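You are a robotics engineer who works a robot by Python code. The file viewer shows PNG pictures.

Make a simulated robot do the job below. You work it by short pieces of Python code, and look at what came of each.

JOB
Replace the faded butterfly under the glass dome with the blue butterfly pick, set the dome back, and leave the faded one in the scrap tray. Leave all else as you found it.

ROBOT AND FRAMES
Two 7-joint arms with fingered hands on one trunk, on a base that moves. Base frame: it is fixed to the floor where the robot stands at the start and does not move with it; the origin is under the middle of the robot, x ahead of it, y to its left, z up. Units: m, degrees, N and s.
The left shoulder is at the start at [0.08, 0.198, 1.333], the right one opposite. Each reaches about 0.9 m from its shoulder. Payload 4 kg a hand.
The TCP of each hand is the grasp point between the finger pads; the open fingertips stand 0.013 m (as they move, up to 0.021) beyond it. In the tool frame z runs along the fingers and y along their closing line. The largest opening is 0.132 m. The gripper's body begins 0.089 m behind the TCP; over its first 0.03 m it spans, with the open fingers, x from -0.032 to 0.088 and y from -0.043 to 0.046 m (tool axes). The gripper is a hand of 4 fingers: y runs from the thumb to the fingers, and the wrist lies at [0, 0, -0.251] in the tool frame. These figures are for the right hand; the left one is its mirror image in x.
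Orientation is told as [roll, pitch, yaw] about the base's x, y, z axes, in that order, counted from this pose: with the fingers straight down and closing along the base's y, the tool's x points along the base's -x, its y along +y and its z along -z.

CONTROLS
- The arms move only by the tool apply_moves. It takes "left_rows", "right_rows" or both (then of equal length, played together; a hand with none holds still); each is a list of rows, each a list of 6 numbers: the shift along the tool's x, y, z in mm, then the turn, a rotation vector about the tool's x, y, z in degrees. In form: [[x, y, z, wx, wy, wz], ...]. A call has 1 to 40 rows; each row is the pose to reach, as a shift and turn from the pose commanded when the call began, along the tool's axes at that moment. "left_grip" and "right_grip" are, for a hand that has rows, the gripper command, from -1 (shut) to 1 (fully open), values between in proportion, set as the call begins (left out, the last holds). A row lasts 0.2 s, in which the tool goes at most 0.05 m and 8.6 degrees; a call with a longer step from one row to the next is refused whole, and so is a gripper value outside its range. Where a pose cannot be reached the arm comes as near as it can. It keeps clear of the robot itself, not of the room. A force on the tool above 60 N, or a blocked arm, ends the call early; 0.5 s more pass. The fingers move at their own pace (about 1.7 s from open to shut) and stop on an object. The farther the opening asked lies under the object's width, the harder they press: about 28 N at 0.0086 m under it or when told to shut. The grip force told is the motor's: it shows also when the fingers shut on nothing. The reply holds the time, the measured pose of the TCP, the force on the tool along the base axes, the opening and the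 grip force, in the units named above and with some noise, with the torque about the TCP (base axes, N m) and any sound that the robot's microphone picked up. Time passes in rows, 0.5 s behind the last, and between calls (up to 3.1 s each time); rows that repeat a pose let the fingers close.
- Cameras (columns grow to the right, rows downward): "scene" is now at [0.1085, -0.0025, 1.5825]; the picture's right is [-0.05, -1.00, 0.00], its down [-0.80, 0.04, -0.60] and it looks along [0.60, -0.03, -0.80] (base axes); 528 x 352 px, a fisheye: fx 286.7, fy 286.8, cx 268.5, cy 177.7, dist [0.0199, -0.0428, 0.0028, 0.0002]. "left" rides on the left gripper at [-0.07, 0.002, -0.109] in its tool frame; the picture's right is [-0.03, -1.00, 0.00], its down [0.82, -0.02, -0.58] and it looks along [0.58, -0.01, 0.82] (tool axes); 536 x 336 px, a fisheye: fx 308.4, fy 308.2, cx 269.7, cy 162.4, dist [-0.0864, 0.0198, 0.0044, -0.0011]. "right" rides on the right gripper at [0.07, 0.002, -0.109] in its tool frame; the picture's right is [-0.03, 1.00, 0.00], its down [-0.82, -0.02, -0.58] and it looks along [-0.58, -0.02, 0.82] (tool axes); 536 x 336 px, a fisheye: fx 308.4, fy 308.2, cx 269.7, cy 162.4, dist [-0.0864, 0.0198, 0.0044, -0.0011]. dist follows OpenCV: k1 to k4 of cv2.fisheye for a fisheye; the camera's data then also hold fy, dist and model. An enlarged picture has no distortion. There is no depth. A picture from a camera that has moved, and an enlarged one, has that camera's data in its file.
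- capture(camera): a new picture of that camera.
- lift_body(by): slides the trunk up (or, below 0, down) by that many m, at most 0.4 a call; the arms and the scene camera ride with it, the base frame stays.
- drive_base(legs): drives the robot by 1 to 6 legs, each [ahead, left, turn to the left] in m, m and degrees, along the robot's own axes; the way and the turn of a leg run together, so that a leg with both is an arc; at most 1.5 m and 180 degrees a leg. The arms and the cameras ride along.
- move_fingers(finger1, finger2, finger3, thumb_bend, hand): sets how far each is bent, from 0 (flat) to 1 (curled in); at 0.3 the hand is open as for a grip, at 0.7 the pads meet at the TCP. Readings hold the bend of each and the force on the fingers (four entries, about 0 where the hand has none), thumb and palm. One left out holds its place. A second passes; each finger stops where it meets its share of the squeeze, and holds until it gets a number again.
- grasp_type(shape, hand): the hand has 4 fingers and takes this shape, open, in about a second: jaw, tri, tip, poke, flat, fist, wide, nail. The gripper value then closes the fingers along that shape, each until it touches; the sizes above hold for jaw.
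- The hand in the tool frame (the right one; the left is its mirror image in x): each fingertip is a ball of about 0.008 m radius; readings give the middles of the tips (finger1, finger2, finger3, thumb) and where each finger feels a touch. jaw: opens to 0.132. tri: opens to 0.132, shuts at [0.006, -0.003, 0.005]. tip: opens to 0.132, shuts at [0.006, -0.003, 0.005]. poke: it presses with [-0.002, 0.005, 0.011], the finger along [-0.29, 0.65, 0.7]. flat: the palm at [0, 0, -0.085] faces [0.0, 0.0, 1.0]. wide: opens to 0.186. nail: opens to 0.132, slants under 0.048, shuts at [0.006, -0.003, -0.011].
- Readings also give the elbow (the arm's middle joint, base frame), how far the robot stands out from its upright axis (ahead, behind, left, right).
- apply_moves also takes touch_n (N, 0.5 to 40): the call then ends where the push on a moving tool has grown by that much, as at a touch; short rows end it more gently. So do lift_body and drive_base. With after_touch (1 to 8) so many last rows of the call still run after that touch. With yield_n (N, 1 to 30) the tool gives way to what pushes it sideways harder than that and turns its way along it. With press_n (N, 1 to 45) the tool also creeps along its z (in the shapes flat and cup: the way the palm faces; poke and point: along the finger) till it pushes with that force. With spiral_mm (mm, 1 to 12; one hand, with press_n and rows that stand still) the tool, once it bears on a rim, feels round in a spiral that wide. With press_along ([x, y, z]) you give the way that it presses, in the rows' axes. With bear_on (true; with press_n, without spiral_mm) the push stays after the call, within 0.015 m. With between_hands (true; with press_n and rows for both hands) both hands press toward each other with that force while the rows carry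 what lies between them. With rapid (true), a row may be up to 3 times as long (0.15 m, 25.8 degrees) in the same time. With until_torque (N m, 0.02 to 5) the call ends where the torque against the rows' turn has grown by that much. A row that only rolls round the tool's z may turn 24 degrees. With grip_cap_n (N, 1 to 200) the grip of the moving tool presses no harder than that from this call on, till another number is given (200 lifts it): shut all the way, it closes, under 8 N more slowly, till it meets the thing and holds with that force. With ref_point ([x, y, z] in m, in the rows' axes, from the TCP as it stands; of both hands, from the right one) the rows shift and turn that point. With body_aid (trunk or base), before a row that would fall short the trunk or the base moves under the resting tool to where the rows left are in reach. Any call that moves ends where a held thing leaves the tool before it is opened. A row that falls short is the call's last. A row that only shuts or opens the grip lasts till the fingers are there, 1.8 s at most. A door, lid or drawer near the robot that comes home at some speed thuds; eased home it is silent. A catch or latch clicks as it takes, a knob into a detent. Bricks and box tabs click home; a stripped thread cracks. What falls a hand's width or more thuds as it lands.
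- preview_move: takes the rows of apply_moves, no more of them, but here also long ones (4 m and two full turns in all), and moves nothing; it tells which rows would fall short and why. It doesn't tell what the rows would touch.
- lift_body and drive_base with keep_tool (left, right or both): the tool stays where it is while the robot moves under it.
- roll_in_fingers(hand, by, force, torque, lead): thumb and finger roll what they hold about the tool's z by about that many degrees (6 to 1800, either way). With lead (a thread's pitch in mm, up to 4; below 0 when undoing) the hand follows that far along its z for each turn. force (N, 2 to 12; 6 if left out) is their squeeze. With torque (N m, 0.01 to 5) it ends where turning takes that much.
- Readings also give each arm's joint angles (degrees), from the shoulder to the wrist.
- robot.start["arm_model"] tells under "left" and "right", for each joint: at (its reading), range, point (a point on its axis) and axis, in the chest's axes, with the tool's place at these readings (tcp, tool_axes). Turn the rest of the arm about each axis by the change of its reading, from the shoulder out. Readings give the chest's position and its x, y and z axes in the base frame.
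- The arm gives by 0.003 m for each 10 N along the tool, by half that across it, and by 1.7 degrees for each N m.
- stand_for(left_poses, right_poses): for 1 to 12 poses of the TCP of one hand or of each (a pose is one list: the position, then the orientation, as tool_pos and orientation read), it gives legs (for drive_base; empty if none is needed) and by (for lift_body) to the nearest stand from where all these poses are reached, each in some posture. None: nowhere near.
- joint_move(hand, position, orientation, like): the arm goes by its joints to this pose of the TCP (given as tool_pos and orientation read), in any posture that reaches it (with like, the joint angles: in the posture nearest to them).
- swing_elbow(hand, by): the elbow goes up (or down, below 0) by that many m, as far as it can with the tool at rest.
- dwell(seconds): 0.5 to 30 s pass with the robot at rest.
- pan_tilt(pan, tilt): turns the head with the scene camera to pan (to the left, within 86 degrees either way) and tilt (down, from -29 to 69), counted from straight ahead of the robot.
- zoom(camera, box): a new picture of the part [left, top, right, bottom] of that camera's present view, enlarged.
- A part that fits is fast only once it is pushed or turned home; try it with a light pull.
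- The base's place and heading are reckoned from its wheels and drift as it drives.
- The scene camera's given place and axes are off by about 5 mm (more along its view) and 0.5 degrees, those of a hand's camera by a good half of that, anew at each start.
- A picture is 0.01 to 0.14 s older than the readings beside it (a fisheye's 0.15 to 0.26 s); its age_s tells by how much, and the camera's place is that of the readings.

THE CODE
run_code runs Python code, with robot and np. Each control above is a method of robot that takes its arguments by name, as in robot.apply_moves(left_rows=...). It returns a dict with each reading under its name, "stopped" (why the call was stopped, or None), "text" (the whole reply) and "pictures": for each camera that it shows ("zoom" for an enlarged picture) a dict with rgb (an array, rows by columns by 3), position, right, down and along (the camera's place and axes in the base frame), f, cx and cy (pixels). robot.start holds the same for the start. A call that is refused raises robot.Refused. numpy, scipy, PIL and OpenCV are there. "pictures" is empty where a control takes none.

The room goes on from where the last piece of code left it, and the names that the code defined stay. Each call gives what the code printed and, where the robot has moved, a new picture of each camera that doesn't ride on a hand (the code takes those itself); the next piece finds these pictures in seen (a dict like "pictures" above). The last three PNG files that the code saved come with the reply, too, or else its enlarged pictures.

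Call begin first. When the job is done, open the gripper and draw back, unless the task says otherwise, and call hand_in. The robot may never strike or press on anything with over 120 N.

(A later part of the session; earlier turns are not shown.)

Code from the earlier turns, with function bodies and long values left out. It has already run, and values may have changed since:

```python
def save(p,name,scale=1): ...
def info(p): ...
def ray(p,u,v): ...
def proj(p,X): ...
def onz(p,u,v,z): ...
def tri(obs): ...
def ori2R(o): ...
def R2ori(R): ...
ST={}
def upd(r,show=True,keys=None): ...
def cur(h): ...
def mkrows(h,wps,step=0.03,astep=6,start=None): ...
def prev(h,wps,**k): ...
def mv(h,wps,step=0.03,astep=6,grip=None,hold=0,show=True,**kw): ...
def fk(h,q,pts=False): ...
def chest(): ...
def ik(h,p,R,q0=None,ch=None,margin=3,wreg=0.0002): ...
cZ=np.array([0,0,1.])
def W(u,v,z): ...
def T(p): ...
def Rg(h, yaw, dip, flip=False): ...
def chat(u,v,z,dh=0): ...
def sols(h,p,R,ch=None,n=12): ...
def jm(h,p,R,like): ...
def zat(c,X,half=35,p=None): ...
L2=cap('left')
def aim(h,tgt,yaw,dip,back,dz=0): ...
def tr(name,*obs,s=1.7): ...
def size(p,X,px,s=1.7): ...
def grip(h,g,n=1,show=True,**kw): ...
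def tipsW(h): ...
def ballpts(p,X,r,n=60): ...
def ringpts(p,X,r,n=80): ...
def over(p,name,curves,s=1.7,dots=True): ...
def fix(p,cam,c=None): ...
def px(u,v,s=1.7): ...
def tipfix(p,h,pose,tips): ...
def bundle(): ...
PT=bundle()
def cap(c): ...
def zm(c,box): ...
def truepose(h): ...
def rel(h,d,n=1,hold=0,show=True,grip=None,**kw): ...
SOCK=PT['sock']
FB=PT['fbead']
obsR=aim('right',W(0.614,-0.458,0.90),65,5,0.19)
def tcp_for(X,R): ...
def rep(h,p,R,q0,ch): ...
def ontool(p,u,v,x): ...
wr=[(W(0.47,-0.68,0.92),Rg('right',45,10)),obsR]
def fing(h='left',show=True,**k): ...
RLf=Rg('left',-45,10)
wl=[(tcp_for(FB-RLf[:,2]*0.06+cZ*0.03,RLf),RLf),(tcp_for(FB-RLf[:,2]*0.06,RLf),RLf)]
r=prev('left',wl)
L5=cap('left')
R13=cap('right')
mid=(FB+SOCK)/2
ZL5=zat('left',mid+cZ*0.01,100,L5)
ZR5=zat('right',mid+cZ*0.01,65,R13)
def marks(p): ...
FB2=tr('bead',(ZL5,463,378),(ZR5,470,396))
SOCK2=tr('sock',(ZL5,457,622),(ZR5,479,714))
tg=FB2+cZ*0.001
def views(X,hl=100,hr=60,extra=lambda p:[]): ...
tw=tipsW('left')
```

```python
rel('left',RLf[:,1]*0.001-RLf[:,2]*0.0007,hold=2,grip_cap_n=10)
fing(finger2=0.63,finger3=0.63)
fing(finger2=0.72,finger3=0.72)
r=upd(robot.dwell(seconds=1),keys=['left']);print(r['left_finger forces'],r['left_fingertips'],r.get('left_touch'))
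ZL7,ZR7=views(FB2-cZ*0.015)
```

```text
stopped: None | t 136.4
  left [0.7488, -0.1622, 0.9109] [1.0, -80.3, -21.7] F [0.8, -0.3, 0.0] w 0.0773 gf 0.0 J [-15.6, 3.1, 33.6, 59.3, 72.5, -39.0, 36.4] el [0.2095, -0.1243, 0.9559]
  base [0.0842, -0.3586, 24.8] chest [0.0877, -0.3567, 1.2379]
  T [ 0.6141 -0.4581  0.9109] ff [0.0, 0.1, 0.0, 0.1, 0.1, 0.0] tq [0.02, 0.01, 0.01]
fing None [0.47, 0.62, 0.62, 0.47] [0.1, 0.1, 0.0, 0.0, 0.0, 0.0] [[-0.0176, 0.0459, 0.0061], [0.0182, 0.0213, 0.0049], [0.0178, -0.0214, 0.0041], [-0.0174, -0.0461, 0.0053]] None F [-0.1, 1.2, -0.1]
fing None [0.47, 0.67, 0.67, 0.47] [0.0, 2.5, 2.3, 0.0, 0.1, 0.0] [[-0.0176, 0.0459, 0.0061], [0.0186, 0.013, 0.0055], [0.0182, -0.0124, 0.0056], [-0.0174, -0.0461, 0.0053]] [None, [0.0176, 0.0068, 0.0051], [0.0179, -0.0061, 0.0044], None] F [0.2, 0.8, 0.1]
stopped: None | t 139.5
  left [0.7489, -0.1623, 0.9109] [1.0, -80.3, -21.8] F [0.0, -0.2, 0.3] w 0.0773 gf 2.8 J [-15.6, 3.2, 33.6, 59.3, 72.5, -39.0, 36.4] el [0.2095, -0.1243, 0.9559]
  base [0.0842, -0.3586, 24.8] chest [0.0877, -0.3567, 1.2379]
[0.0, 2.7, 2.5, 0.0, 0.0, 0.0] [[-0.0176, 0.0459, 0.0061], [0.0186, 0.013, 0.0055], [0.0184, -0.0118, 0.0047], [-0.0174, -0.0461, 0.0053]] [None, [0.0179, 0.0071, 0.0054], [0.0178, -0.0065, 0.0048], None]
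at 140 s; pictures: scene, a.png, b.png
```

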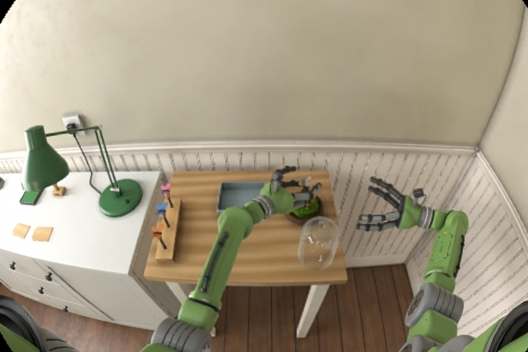

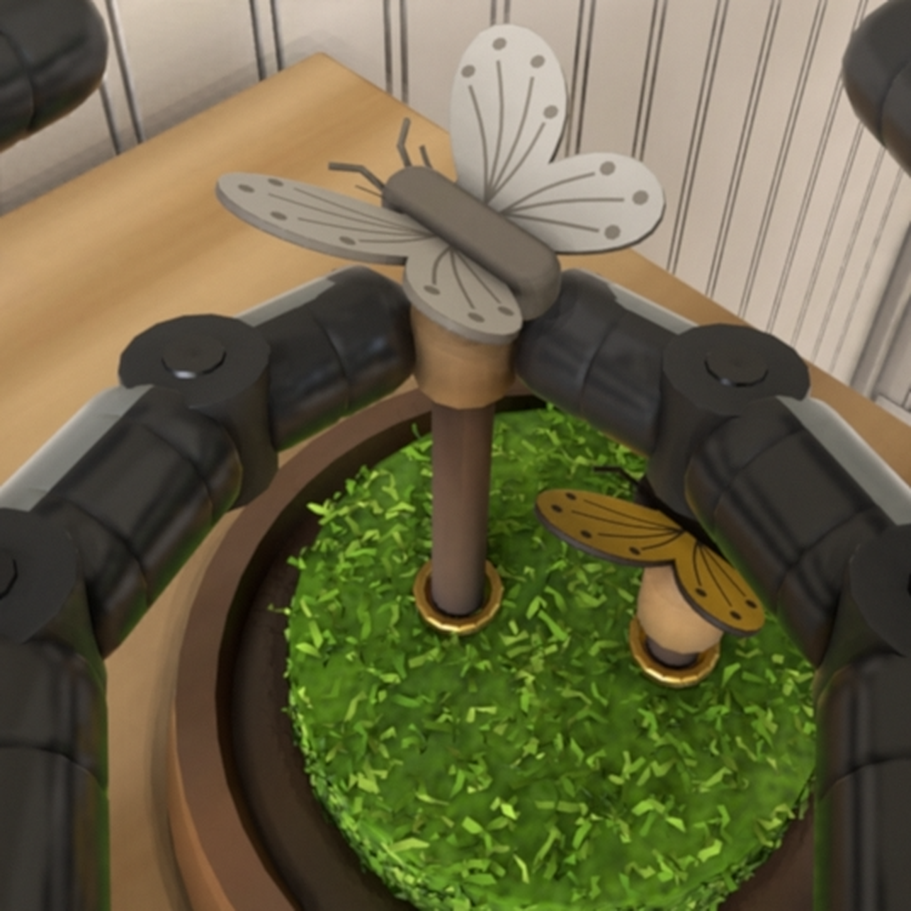

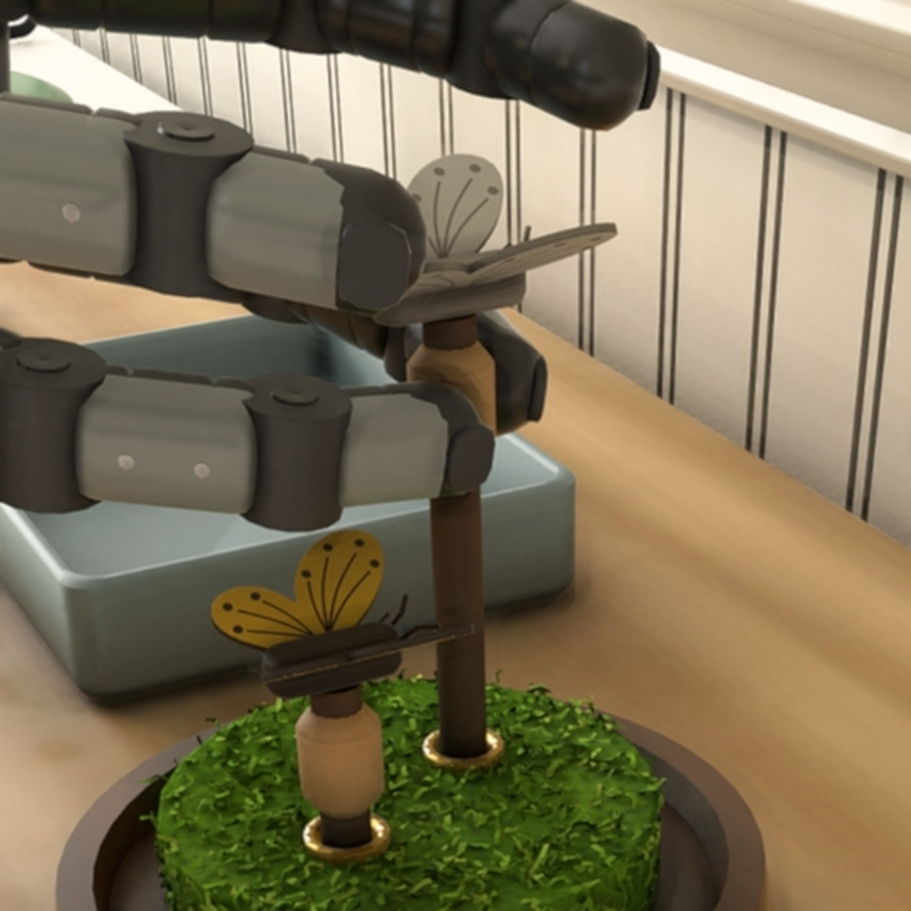

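```python
rel('left',[0,0,0],grip_cap_n=26,show=False)
fing(finger2=0.74,finger3=0.74)
r=upd(robot.dwell(seconds=1),keys=['left']);print(r['left_finger forces'],r.get('left_touch'))
FADE_POSE=cur('left'); FADE_Q=list(ST['left_joint angles']); REF_L=zat('left',FB2-cZ*0.015,100); REF_R=zat('right',FB2-cZ*0.015,60)
r=rel('left',cZ*0.008,n=8,hold=4);print(r.get('left_mean force'),r.get('left_touch'))
a,b=views(FB2-cZ*0.015)
```

```text
fing None [0.47, 0.68, 0.68, 0.47] [0.0, 7.9, 7.9, 0.0, 0.1, 0.0] [[-0.0176, 0.0459, 0.0061], [0.0181, 0.0124, 0.005], [0.0171, -0.0104, 0.0046], [-0.0174, -0.0461, 0.0053]] [None, [0.0178, 0.0071, 0.0044], [0.0184, -0.006, 0.0046], None] F [0.5, -0.5, 0.1]
stopped: None | t 141.7
  left [0.7493, -0.1625, 0.9108] [1.0, -80.3, -21.7] F [1.6, -0.9, -0.6] w 0.0773 gf 8.4 J [-15.6, 3.2, 33.5, 59.3, 72.6, -38.9, 36.3] el [0.2095, -0.1243, 0.9559]
  base [0.0842, -0.3586, 24.8] chest [0.0879, -0.3568, 1.2379]
[0.0, 8.0, 7.9, 0.0, 0.1, 0.0] [None, [0.0174, 0.0071, 0.0037], [0.0185, -0.005, 0.0052], None]
stopped: None | t 144.2
  left [0.7481, -0.1599, 0.9168] [1.0, -80.3, -21.7] F [-0.1, 0.2, 0.2] w 0.0773 gf 8.0 J [-15.5, 2.7, 34.8, 59.6, 71.4, -39.7, 38.2] el [0.2131, -0.1217, 0.961]
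  base [0.0842, -0.3586, 24.8] chest [0.0877, -0.3567, 1.2379]
   heard pop
  T [ 0.6144 -0.4557  0.9168] ff [0.1, 8.2, 8.2, 0.0, 0.0, 0.0] tq [0.01, 0.01, -0.01]
[0.32, 0.05, 0.14] [None, [0.0183, 0.0064, 0.0042], [0.0182, -0.0061, 0.0043], None]
at 144 s; pictures: scene, a.png, b.png
```

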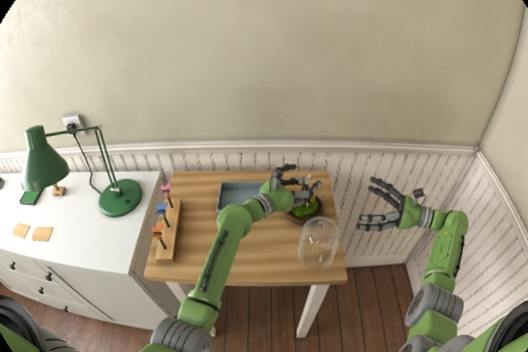

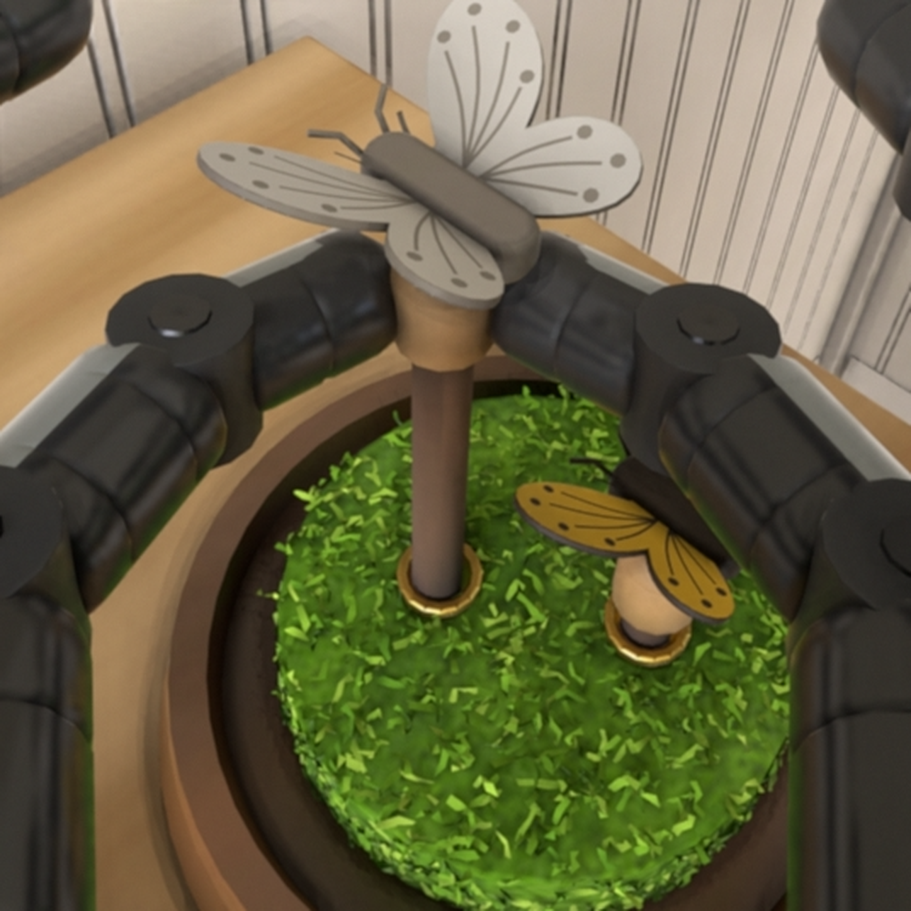

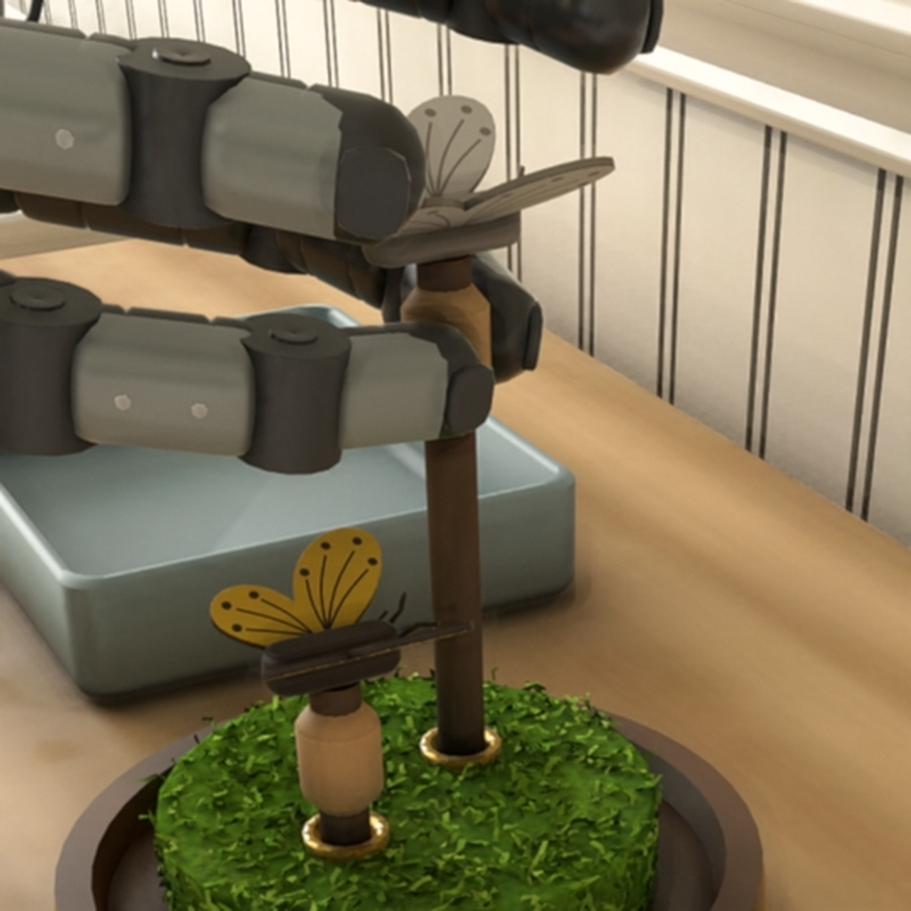

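```python
r=rel('left',cZ*0.032,n=16,hold=2)
ZL8,ZR8=views(FB2-cZ*0.015)
```

```text
stopped: None | t 147.9
  left [0.749, -0.161, 0.9503] [1.0, -80.3, -21.7] F [0.0, -0.6, 0.6] w 0.0773 gf 8.2 J [-15.5, 1.0, 40.0, 60.8, 66.7, -42.5, 45.7] el [0.2134, -0.1233, 0.9665]
  base [0.0842, -0.3586, 24.8] chest [0.0877, -0.3567, 1.2379]
  T [ 0.6148 -0.4571  0.9503] ff [0.0, 8.2, 8.2, 0.1, 0.1, 0.0] tq [0.0, 0.0, 0.0]
at 148 s; pictures: scene, a.png, b.png
```

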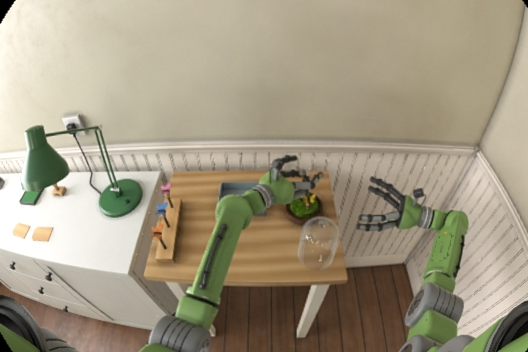

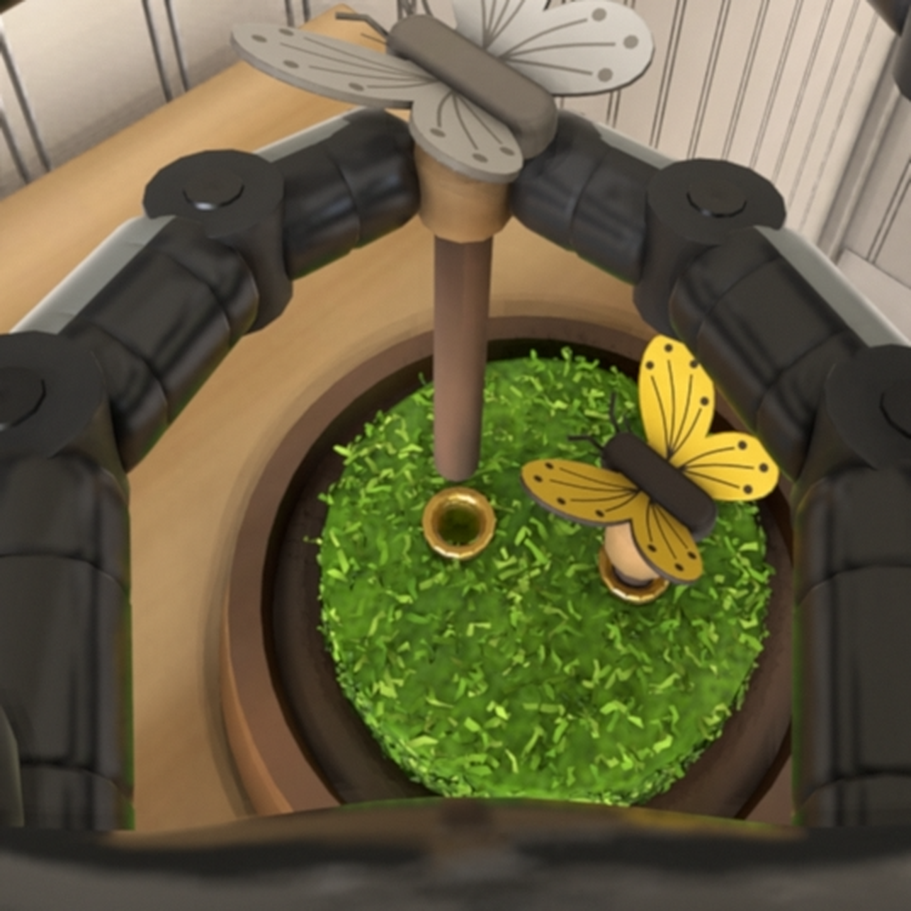

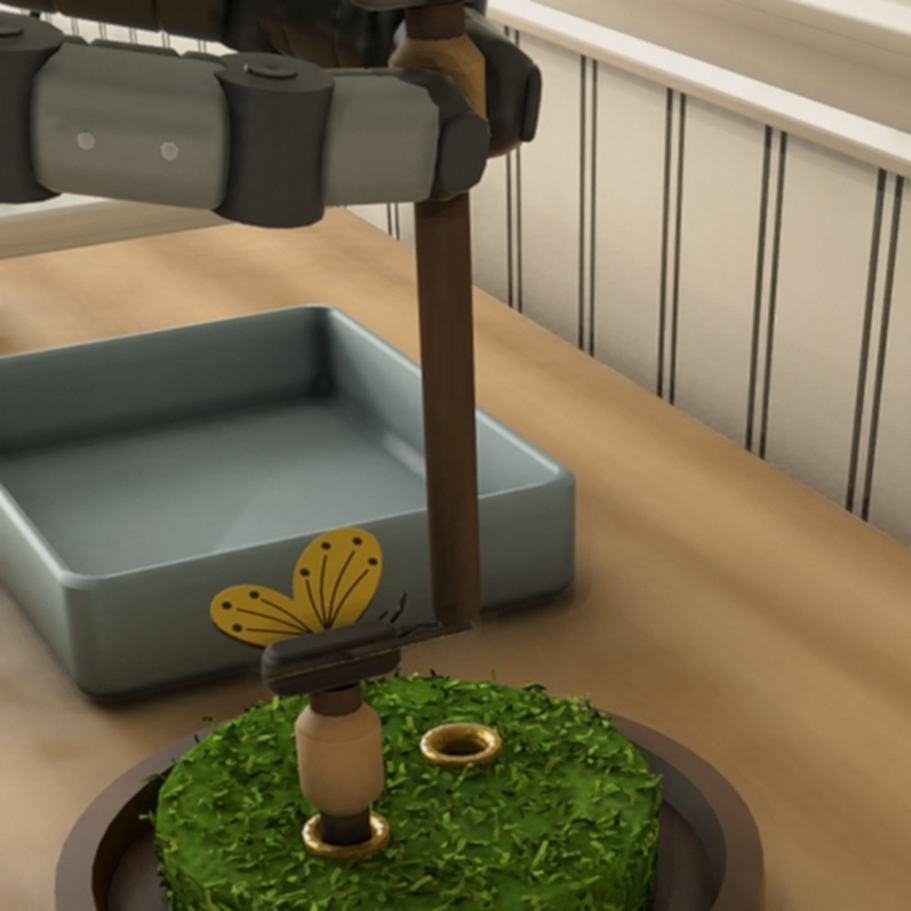

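```python
SOCK3=tr('sock',(ZL8,459,522),(ZR8,461,744)); TIPF=tr('tip',(ZL8,456,462),(ZR8,457,620))
tw=tipsW('left');pm=(tw[1]+tw[2])/2;print('pinch',T(pm),'len',np.linalg.norm(pm-TIPF))
print('sock in tool at extraction',FADE_POSE[1].T@(SOCK3-FADE_POSE[0]))
r=rel('left',cZ*0.045,n=6,hold=1)
ZT=zat('right',W(.64,-.28,.81),80); save(ZT,'a.png',1.7)
ZT2=zat('scene',W(.64,-.28,.81),45); save(ZT2,'b.png',1.7)
Lt=fix(L2,'left')
for uv in [(584,124),(752,133),(776,255),(584,254)]: print([T(onz(Lt,uv[0]/2,uv[1]/2,z)) for z in (0.82,0.826)])
```

```text
sock [ 0.6142 -0.4585  0.8339] [0.6, 0.6]
tip [ 0.6147 -0.4581  0.8557] [0.1, 0.1]
pinch [ 0.6161 -0.4571  0.9321] len 0.07636708178144341
sock in tool at extraction [ 0.0759 -0.0003  0.0127]
stopped: None | t 149.5
  left [0.7501, -0.1617, 0.9929] [1.1, -80.2, -21.9] F [0.5, -0.7, -0.1] w 0.0773 gf 8.5 J [-15.6, -0.3, 46.2, 61.9, 61.6, -46.9, 54.9] el [0.2176, -0.1203, 0.9805]
  base [0.0842, -0.3586, 24.8] chest [0.0877, -0.3567, 1.2378]
  T [ 0.6155 -0.4582  0.9929] ff [0.0, 8.2, 8.2, 0.0, 0.0, 0.0] tq [-0.01, 0.0, 0.0]
[array([ 0.6887, -0.2011,  0.82  ]), array([ 0.684 , -0.2005,  0.826 ])]
[array([ 0.6951, -0.3485,  0.82  ]), array([ 0.6903, -0.3456,  0.826 ])]
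[array([ 0.5768, -0.3503,  0.82  ]), array([ 0.5738, -0.3475,  0.826 ])]
[array([ 0.5691, -0.1992,  0.82  ]), array([ 0.5662, -0.1986,  0.826 ])]
at 150 s; pictures: scene, a.png, b.png
```

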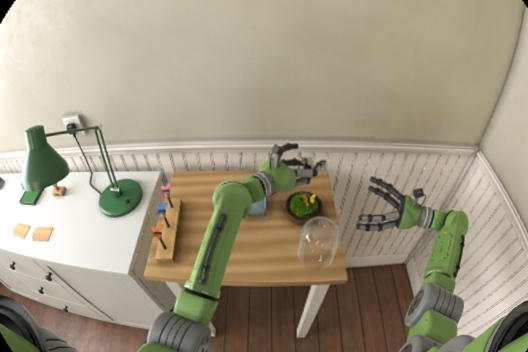

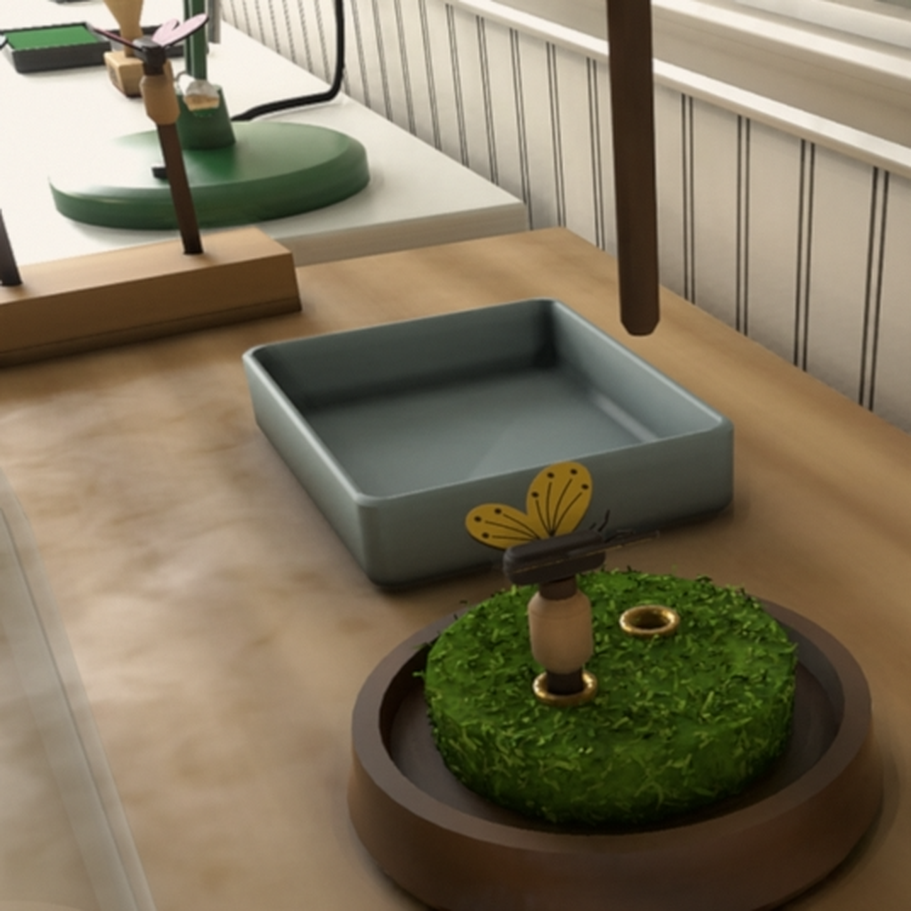

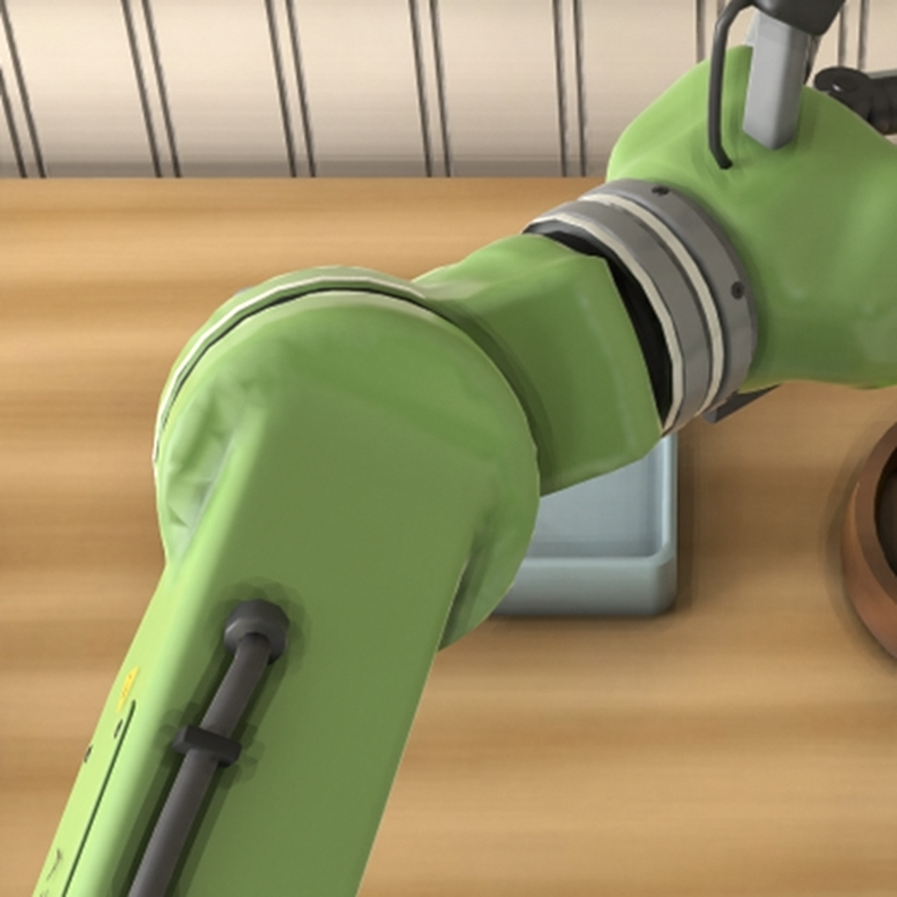

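```python
RT=Rg('left',-60,75)
PTr=W(0.634,-0.293,0.84)
wl=[(tcp_for(W(0.60,-0.37,0.98),Rg('left',-50,25)),Rg('left',-50,25)),(tcp_for(PTr+cZ*0.06,RT),RT)]
r=prev('left',wl+[(tcp_for(PTr,RT),RT)])
print(rep('left',tcp_for(PTr,RT),RT,[0,20,10,55,50,-95,80],chest()))
if 'every row' in r['text']:
    mv('left',wl,step=0.015,astep=3,hold=2)
    print(ST['left_finger forces'])
    L9=cap('left');save(L9,'a.png',2); ZT=zat('right',W(.63,-.28,.85),80); save(ZT,'b.png',1.7)
```

```text
every row is in reach
left fingertips at the last pose, as now bent (base frame): [[0.752, 0.014, 0.85], [0.703, 0.006, 0.842], [0.69, -0.013, 0.841], [0.699, -0.061, 0.851]]
[  -8   54    7   37   46 -107   73] err 0.0 0.0 elbow [ 0.3054 -0.2068  1.0882] low 1.14
stopped: None | t 154.8
  left [0.7101, -0.0124, 0.9116] [-0.1, -15.2, -35.3] F [0.0, 0.0, -0.4] w 0.0773 gf 8.3 J [-8.3, 48.2, 33.5, 18.5, 47.7, -110.2, 75.0] el [0.3587, -0.0607, 1.1378]
  base [0.0842, -0.3586, 24.8] chest [0.0884, -0.3566, 1.2375]
[0.1, 8.2, 8.2, 0.0, 0.1, 0.1]
at 155 s; pictures: scene, a.png, b.png
```

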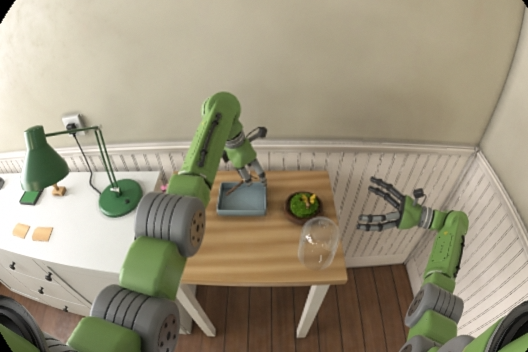

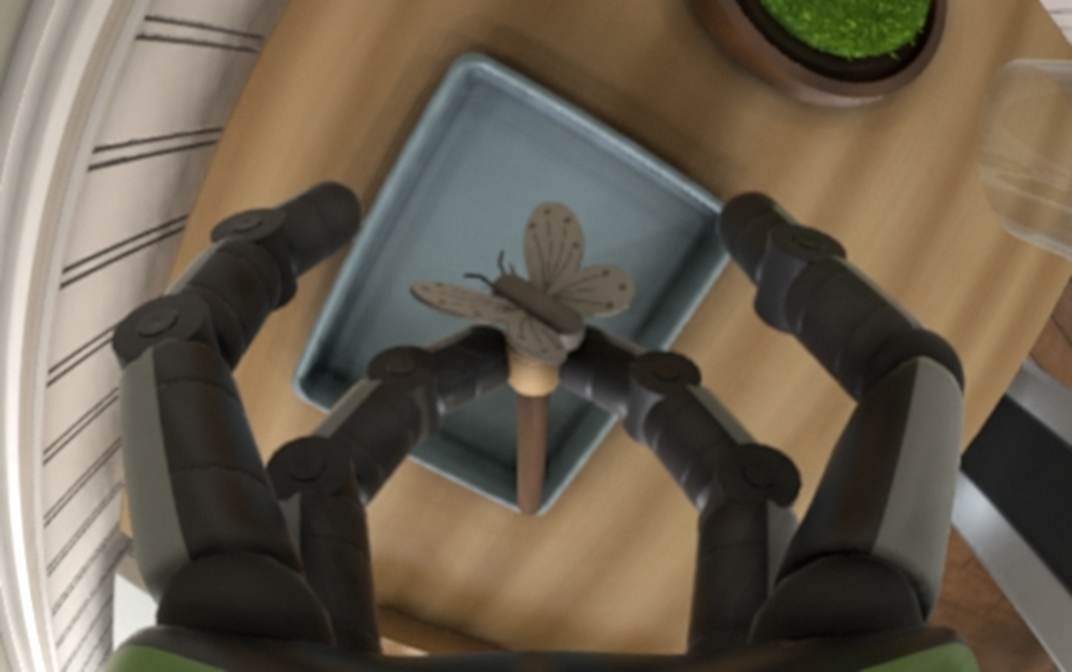

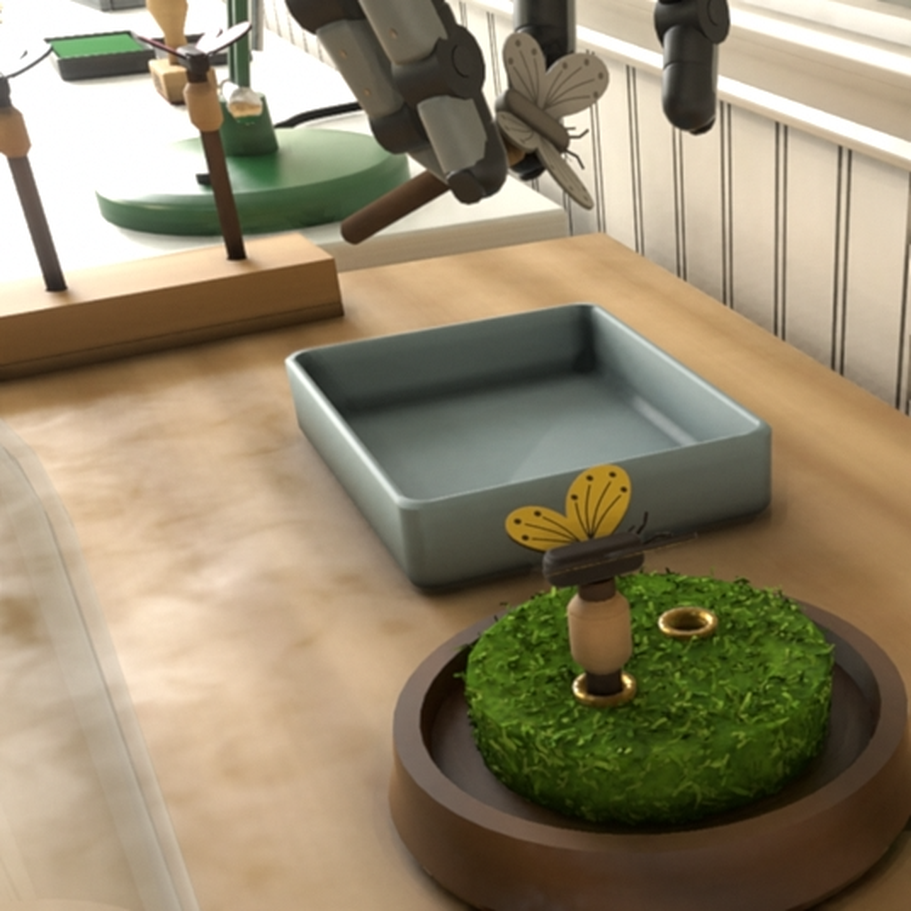

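```python
def tr2(name,a,b):
    X,e=tri([(a[0],*px(a[1],a[2],a[3])),(b[0],*px(b[1],b[2],b[3]))]);print(name,T(X),e);return X
for n,a,b in [('BR',(468,58),(768,427)),('FR',(738,228),(405,502)),('FL',(538,514),(289,357)),('BL',(296,385),(590,305)),('tip',(529,507),(348,234))]: tr2(n,(L9,*a,2),(ZT,*b,1.7))
tw=tipsW('left');pm=(tw[1]+tw[2])/2;print('pinch',T(pm),[T(t) for t in tw])
rel('left',W(0.633,-0.294,0.86)-pm,n=8,hold=1)
r=rel('left',-cZ*0.024,n=16,touch_n=1.5)
tw=tipsW('left');print([T(t) for t in tw])
L10=cap('left');save(L10,'a.png',2); ZT=zat('right',W(.63,-.28,.83),70); save(ZT,'b.png',1.7)
```

```text
BR [ 0.6918 -0.3446  0.8274] [2.2, 2.2]
FR [ 0.5796 -0.3439  0.8264] [0.0, 0.0]
FL [ 0.5776 -0.2042  0.8267] [1.0, 1.0]
BL [ 0.6902 -0.2058  0.8279] [1.2, 1.2]
tip [ 0.5994 -0.2338  0.87  ] [0.4, 0.4]
pinch [ 0.6337 -0.2914  0.9031] [array([ 0.69  , -0.2988,  0.9103]), array([ 0.643 , -0.2849,  0.9035]), array([ 0.6243, -0.2978,  0.9027]), array([ 0.6103, -0.3446,  0.9111])]
stopped: None | t 157.0
  left [0.7114, -0.0166, 0.8671] [-0.1, -15.3, -35.4] F [-0.1, -0.5, 0.0] w 0.0773 gf 8.3 J [-8.6, 47.7, 28.3, 19.5, 44.5, -103.6, 71.2] el [0.3561, -0.0656, 1.1193]
  base [0.0842, -0.3586, 24.8] chest [0.0884, -0.3566, 1.2375]
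  T [ 0.6405 -0.3101  0.8671] ff [0.1, 8.1, 8.2, 0.1, 0.1, 0.1] tq [0.01, 0.0, 0.03]
stopped: None | t 161.0
  left [0.7107, -0.0138, 0.8434] [-0.1, -15.3, -35.3] F [-0.2, 0.1, -0.6] w 0.0773 gf 8.3 J [-8.5, 48.5, 24.4, 20.2, 43.1, -100.5, 69.2] el [0.3581, -0.0625, 1.1054]
  base [0.0842, -0.3586, 24.8] chest [0.0877, -0.3572, 1.2343]
  T [ 0.641  -0.3073  0.8434] ff [0.0, 8.3, 8.4, 0.0, 0.0, 0.0] tq [0.01, -0.02, 0.03]
[array([ 0.69  , -0.3003,  0.8421]), array([ 0.643 , -0.2865,  0.8353]), array([ 0.6243, -0.2993,  0.8345]), array([ 0.6103, -0.3462,  0.843 ])]
at 161 s; pictures: scene, a.png, b.png
```

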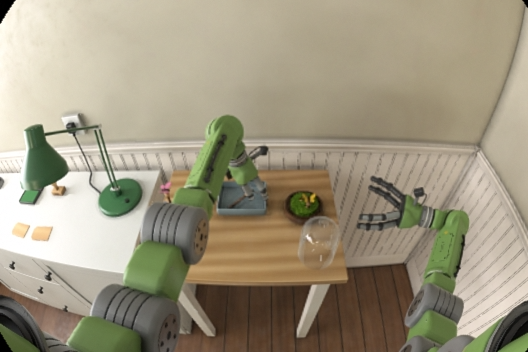

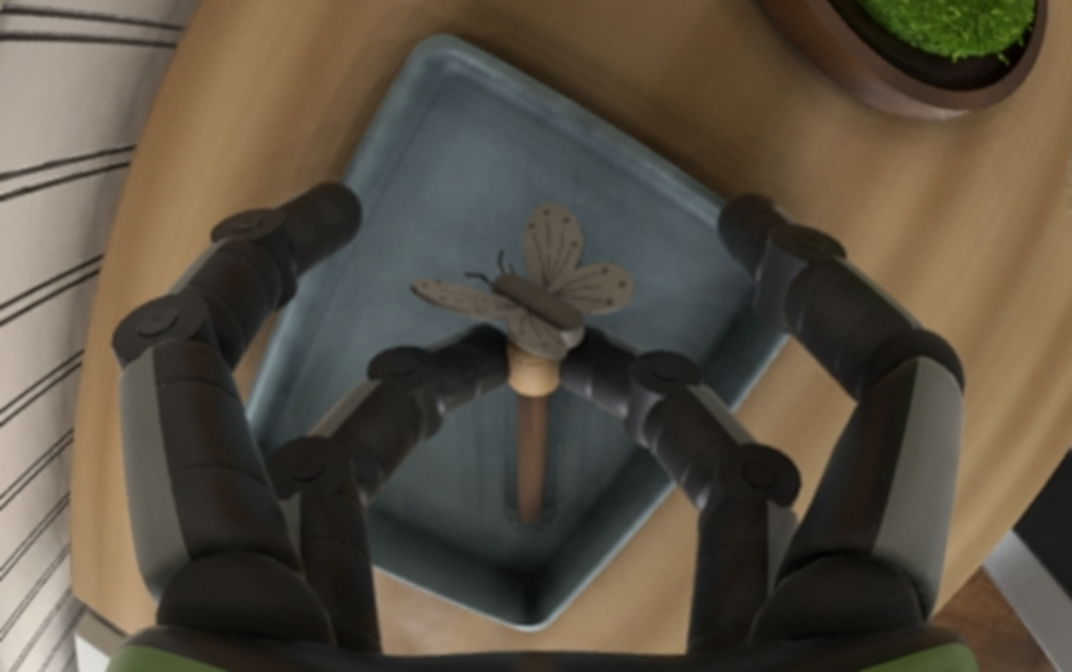

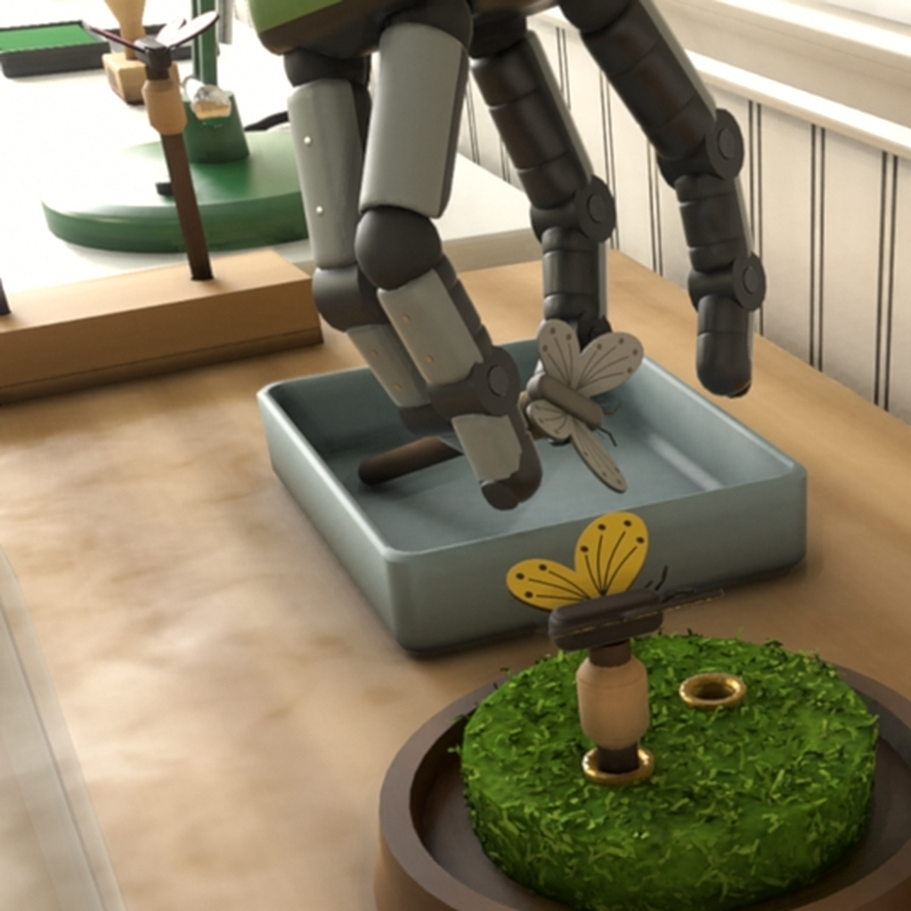

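```python
r=rel('left',-cZ*0.003,n=3,touch_n=2)
r=fing(finger2=0.58,finger3=0.58); print([l for l in r['text'].split('\n') if 'heard' in l])
r=upd(robot.dwell(seconds=0.7),keys=['left'])
r=rel('left',cZ*0.07,n=7,hold=1)
L10=cap('left');save(L10,'a.png',2); ZT=zat('right',W(.63,-.28,.83),70); save(ZT,'b.png',1.7)
```

```text
stopped: None | t 162.1
  left [0.7108, -0.0153, 0.8403] [-0.1, -15.3, -35.3] F [0.2, -0.8, 0.5] w 0.0773 gf 8.4 J [-8.5, 48.1, 24.4, 20.3, 42.9, -100.2, 69.0] el [0.3574, -0.0629, 1.1086]
  base [0.0842, -0.3586, 24.8] chest [0.0877, -0.3572, 1.2343]
  T [ 0.6405 -0.3087  0.8403] ff [0.0, 8.2, 8.3, 0.0, 0.0, 0.0] tq [-0.01, 0.0, 0.02]
fing None [0.47, 0.57, 0.58, 0.47] [0.0, 0.1, 0.0, 0.0, 0.0, 0.1] [[-0.0176, 0.0459, 0.0061], [0.0181, 0.0294, 0.0052], [0.0179, -0.0284, 0.005], [-0.0174, -0.0461, 0.0053]] None F [0.2, 0.7, 0.7]
[]
stopped: None | t 163.7
  left [0.7105, -0.0154, 0.8404] [-0.1, -15.3, -35.3] F [0.3, 0.0, -0.7] w 0.0773 gf 0.1 J [-8.5, 48.0, 24.6, 20.4, 43.0, -100.3, 69.0] el [0.3577, -0.0615, 1.1058]
  base [0.0842, -0.3586, 24.8] chest [0.0877, -0.3572, 1.2343]
stopped: None | t 165.5
  left [0.7092, -0.0155, 0.9109] [-0.1, -15.2, -35.3] F [-0.6, -0.1, 0.3] w 0.0773 gf 0.1 J [-8.5, 47.3, 35.3, 17.9, 47.8, -110.5, 75.5] el [0.3567, -0.0592, 1.1359]
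  base [0.0842, -0.3586, 24.8] chest [0.0877, -0.3573, 1.2343]
  T [ 0.6389 -0.3082  0.9109] ff [0.0, 0.0, 0.1, 0.0, 0.0, 0.1] tq [-0.01, 0.0, 0.02]
at 166 s; pictures: scene, a.png, b.png
```

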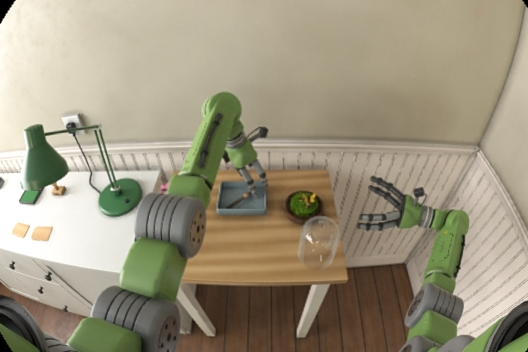

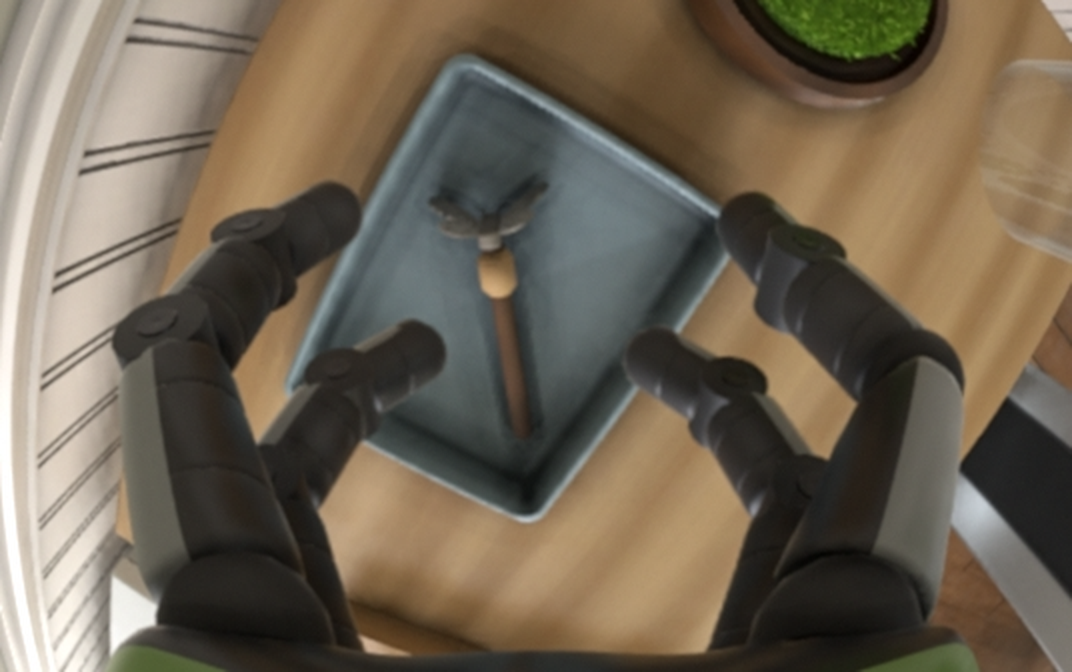

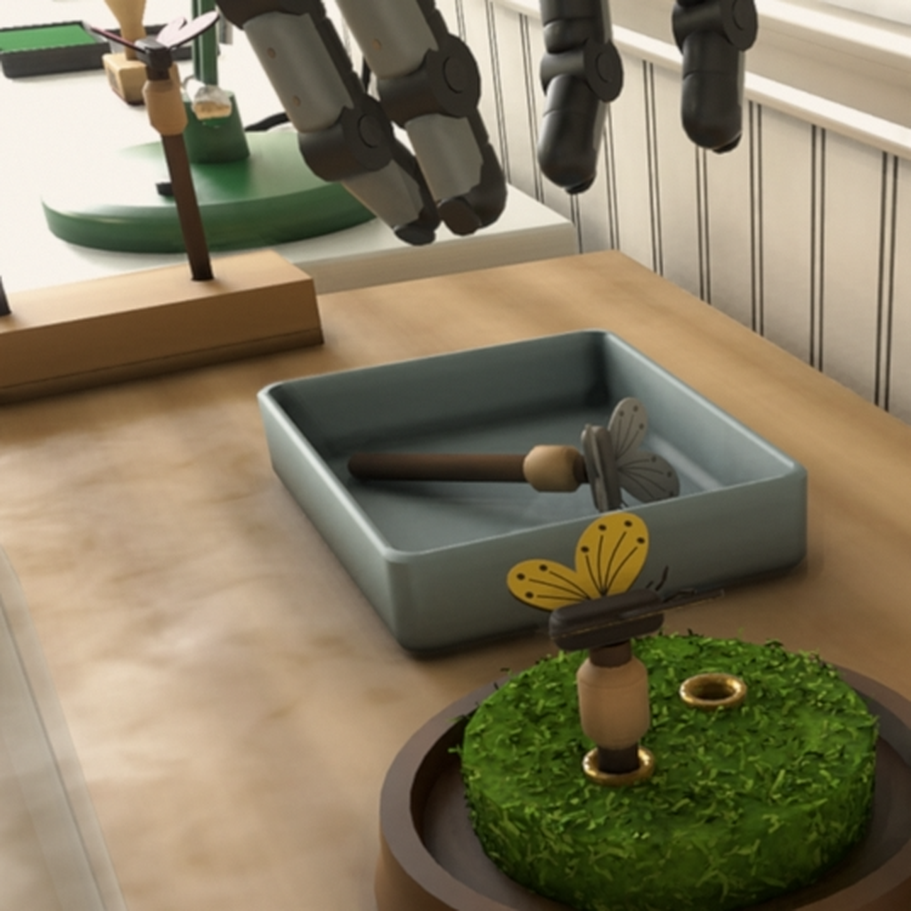

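```python
WR=W(0.42,-0.27,1.08)
def bywrist(yaw,dip,w=WR): R=Rg('left',yaw,dip); return w+R[:,2]*0.251,R
A=bywrist(-40,8);B=bywrist(35,8)
qA,e,a=ik('left',*A,[-12,0,45,60,65,-40,40]);print(qA,e,a)
qB,e,a=ik('left',*B,[-12,0,45,60,90,50,-20]);print(qB,e,a)
c,C=chest()
for s in np.linspace(0,1,7):
    t,Rt=fk('left',qA+(qB-qA)*s);Rw=C@Rt;print(T(c+C@t),'z',T(Rw[:,2]),'down',T(Rw[:,0]))
r=prev('left',[(W(0.62,-0.33,1.0),Rg('left',-50,40)),A])
```

```text
[-14.5249  -7.6168  58.5026  63.0241  53.7082 -47.0633  64.6931] 4.2417057554072135e-05 3.053189283299806e-05
[-14.5855  -8.3718  60.2982  61.4042  98.5356  67.4866 -52.6027] 4.392964902092411e-05 2.77512948583115e-05
[ 0.6104 -0.4298  1.0451] z [ 0.7586 -0.6365 -0.1392] down [-0.1066  0.0895 -0.9903]
[ 0.6261 -0.4086  1.1168] z [ 0.8209 -0.5522  0.146 ] down [ 0.1548 -0.0309 -0.9875]
[ 0.6385 -0.3578  1.1674] z [ 0.8702 -0.3497  0.3473] down [ 0.342  -0.0787 -0.9364]
[ 0.6468 -0.2892  1.1861] z [ 0.9035 -0.0764  0.4218] down [ 0.4185 -0.0547 -0.9065]
[ 0.6491 -0.218   1.1687] z [0.9127 0.2068 0.3525] down [ 0.3625 -0.0114 -0.9319]
[ 0.6424 -0.16    1.1183] z [0.8859 0.4383 0.1522] down [ 0.1748 -0.0114 -0.9845]
[ 0.6236 -0.1274  1.0451] z [ 0.8112  0.568  -0.1392] down [-0.114  -0.0798 -0.9903]
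every row is in reach
left fingertips at the last pose, as now bent (base frame): [[0.756, -0.096, 1.062], [0.745, -0.111, 1.026], [0.73, -0.166, 1.026], [0.73, -0.184, 1.062]]
at 166 s; pictures: scene
```

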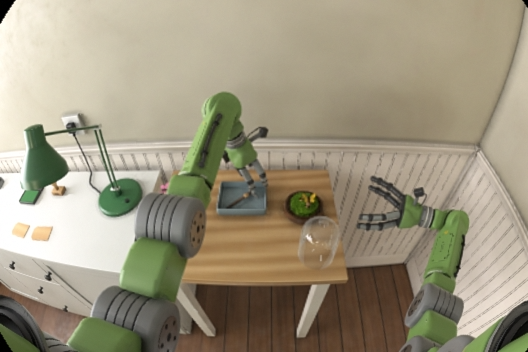

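```python
mv('left',[(W(0.62,-0.33,1.0),Rg('left',-50,40)),A],step=0.02,astep=4)
try: jm('left',*B,qB)
except robot.Refused as e: print(e)
BB=PT['bbead'].copy()
RLb=Rg('left',90,10)
preB=tcp_for(BB-RLb[:,2]*0.06,RLb)
wl=[(W(0.53,-0.13,1.0),Rg('left',80,10)),(preB+cZ*0.04,RLb),(preB,RLb)]
prev('left',wl+[(tcp_for(BB,RLb),RLb),(tcp_for(BB+cZ*0.1,RLb),RLb)])
```

```text
stopped: None | t 169.9
  left [0.7337, -0.138, 1.0452] [-1.0, -81.9, -14.4] F [-0.8, 0.1, 0.0] w 0.0773 gf 0.0 J [-14.9, -6.6, 56.2, 65.3, 52.3, -47.7, 66.7] el [0.2037, -0.122, 0.9852]
  base [0.0842, -0.3586, 24.8] chest [0.0883, -0.3579, 1.2345]
ik [-14.4956  -8.5396  60.3088  61.5026  98.6283  67.396  -52.6024] 2.6976629606595043e-07 1.599221923484297e-07
stopped: None | t 172.7
  left [0.6195, 0.1416, 1.0451] [-0.9, -82.0, 60.2] F [0.3, -0.2, 0.7] w 0.0771 gf 0.1 J [-14.8, -8.9, 59.7, 61.9, 98.0, 67.2, -51.6] el [0.1969, -0.1232, 0.9959]
  base [0.0842, -0.3586, 24.8] chest [0.087, -0.3572, 1.2401]
every row is in reach
left fingertips at the last pose, as now bent (base frame): [[0.449, 0.144, 1.014], [0.467, 0.145, 0.978], [0.52, 0.169, 0.978], [0.533, 0.182, 1.014]]
at 173 s; pictures: scene
```

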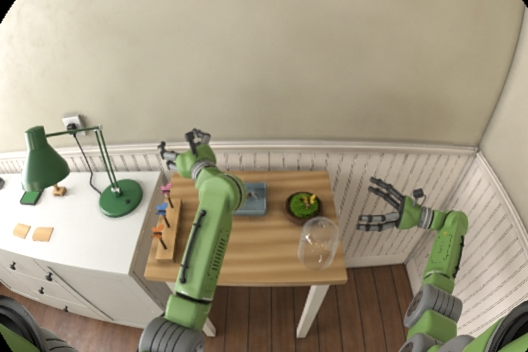

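```python
fing(finger1=0.58,thumb_bend=0.58,finger2=0.60,finger3=0.60)
preB=tcp_for(BB-RLb[:,2]*0.045,RLb)
mv('left',[(W(0.53,-0.11,1.02),Rg('left',80,10)),(preB+cZ*0.05,RLb)],step=0.015,astep=3,hold=2)
L11=cap('left');ZL11=zat('left',BB-cZ*0.01,130,L11);save(ZL11,'a.png',1.7)
ZS11=zat('scene',BB-cZ*0.01,30);save(ZS11,'b.png',1.7)
save(cap('right'),'c.png',2)
```

```text
fing None [0.57, 0.6, 0.6, 0.57] [0.1, 0.1, 0.0, 0.0, 0.1, 0.1] [[-0.0177, 0.0305, 0.007], [0.0186, 0.0244, 0.0055], [0.0183, -0.0238, 0.0044], [-0.0184, -0.0287, 0.005]] None F [-0.4, 0.3, -0.4]
stopped: None | t 178.7
  left [0.5102, 0.1139, 0.9558] [1.7, -80.1, 112.8] F [0.6, -0.6, 1.2] w 0.0439 gf 0.0 J [-21.1, 23.6, 39.2, 26.3, 44.8, 142.9, -51.5] el [0.3095, -0.1287, 1.0404]
  base [0.0842, -0.3586, 24.8] chest [0.087, -0.3574, 1.2391]
at 179 s; pictures: scene, a.png, b.png, c.png
```

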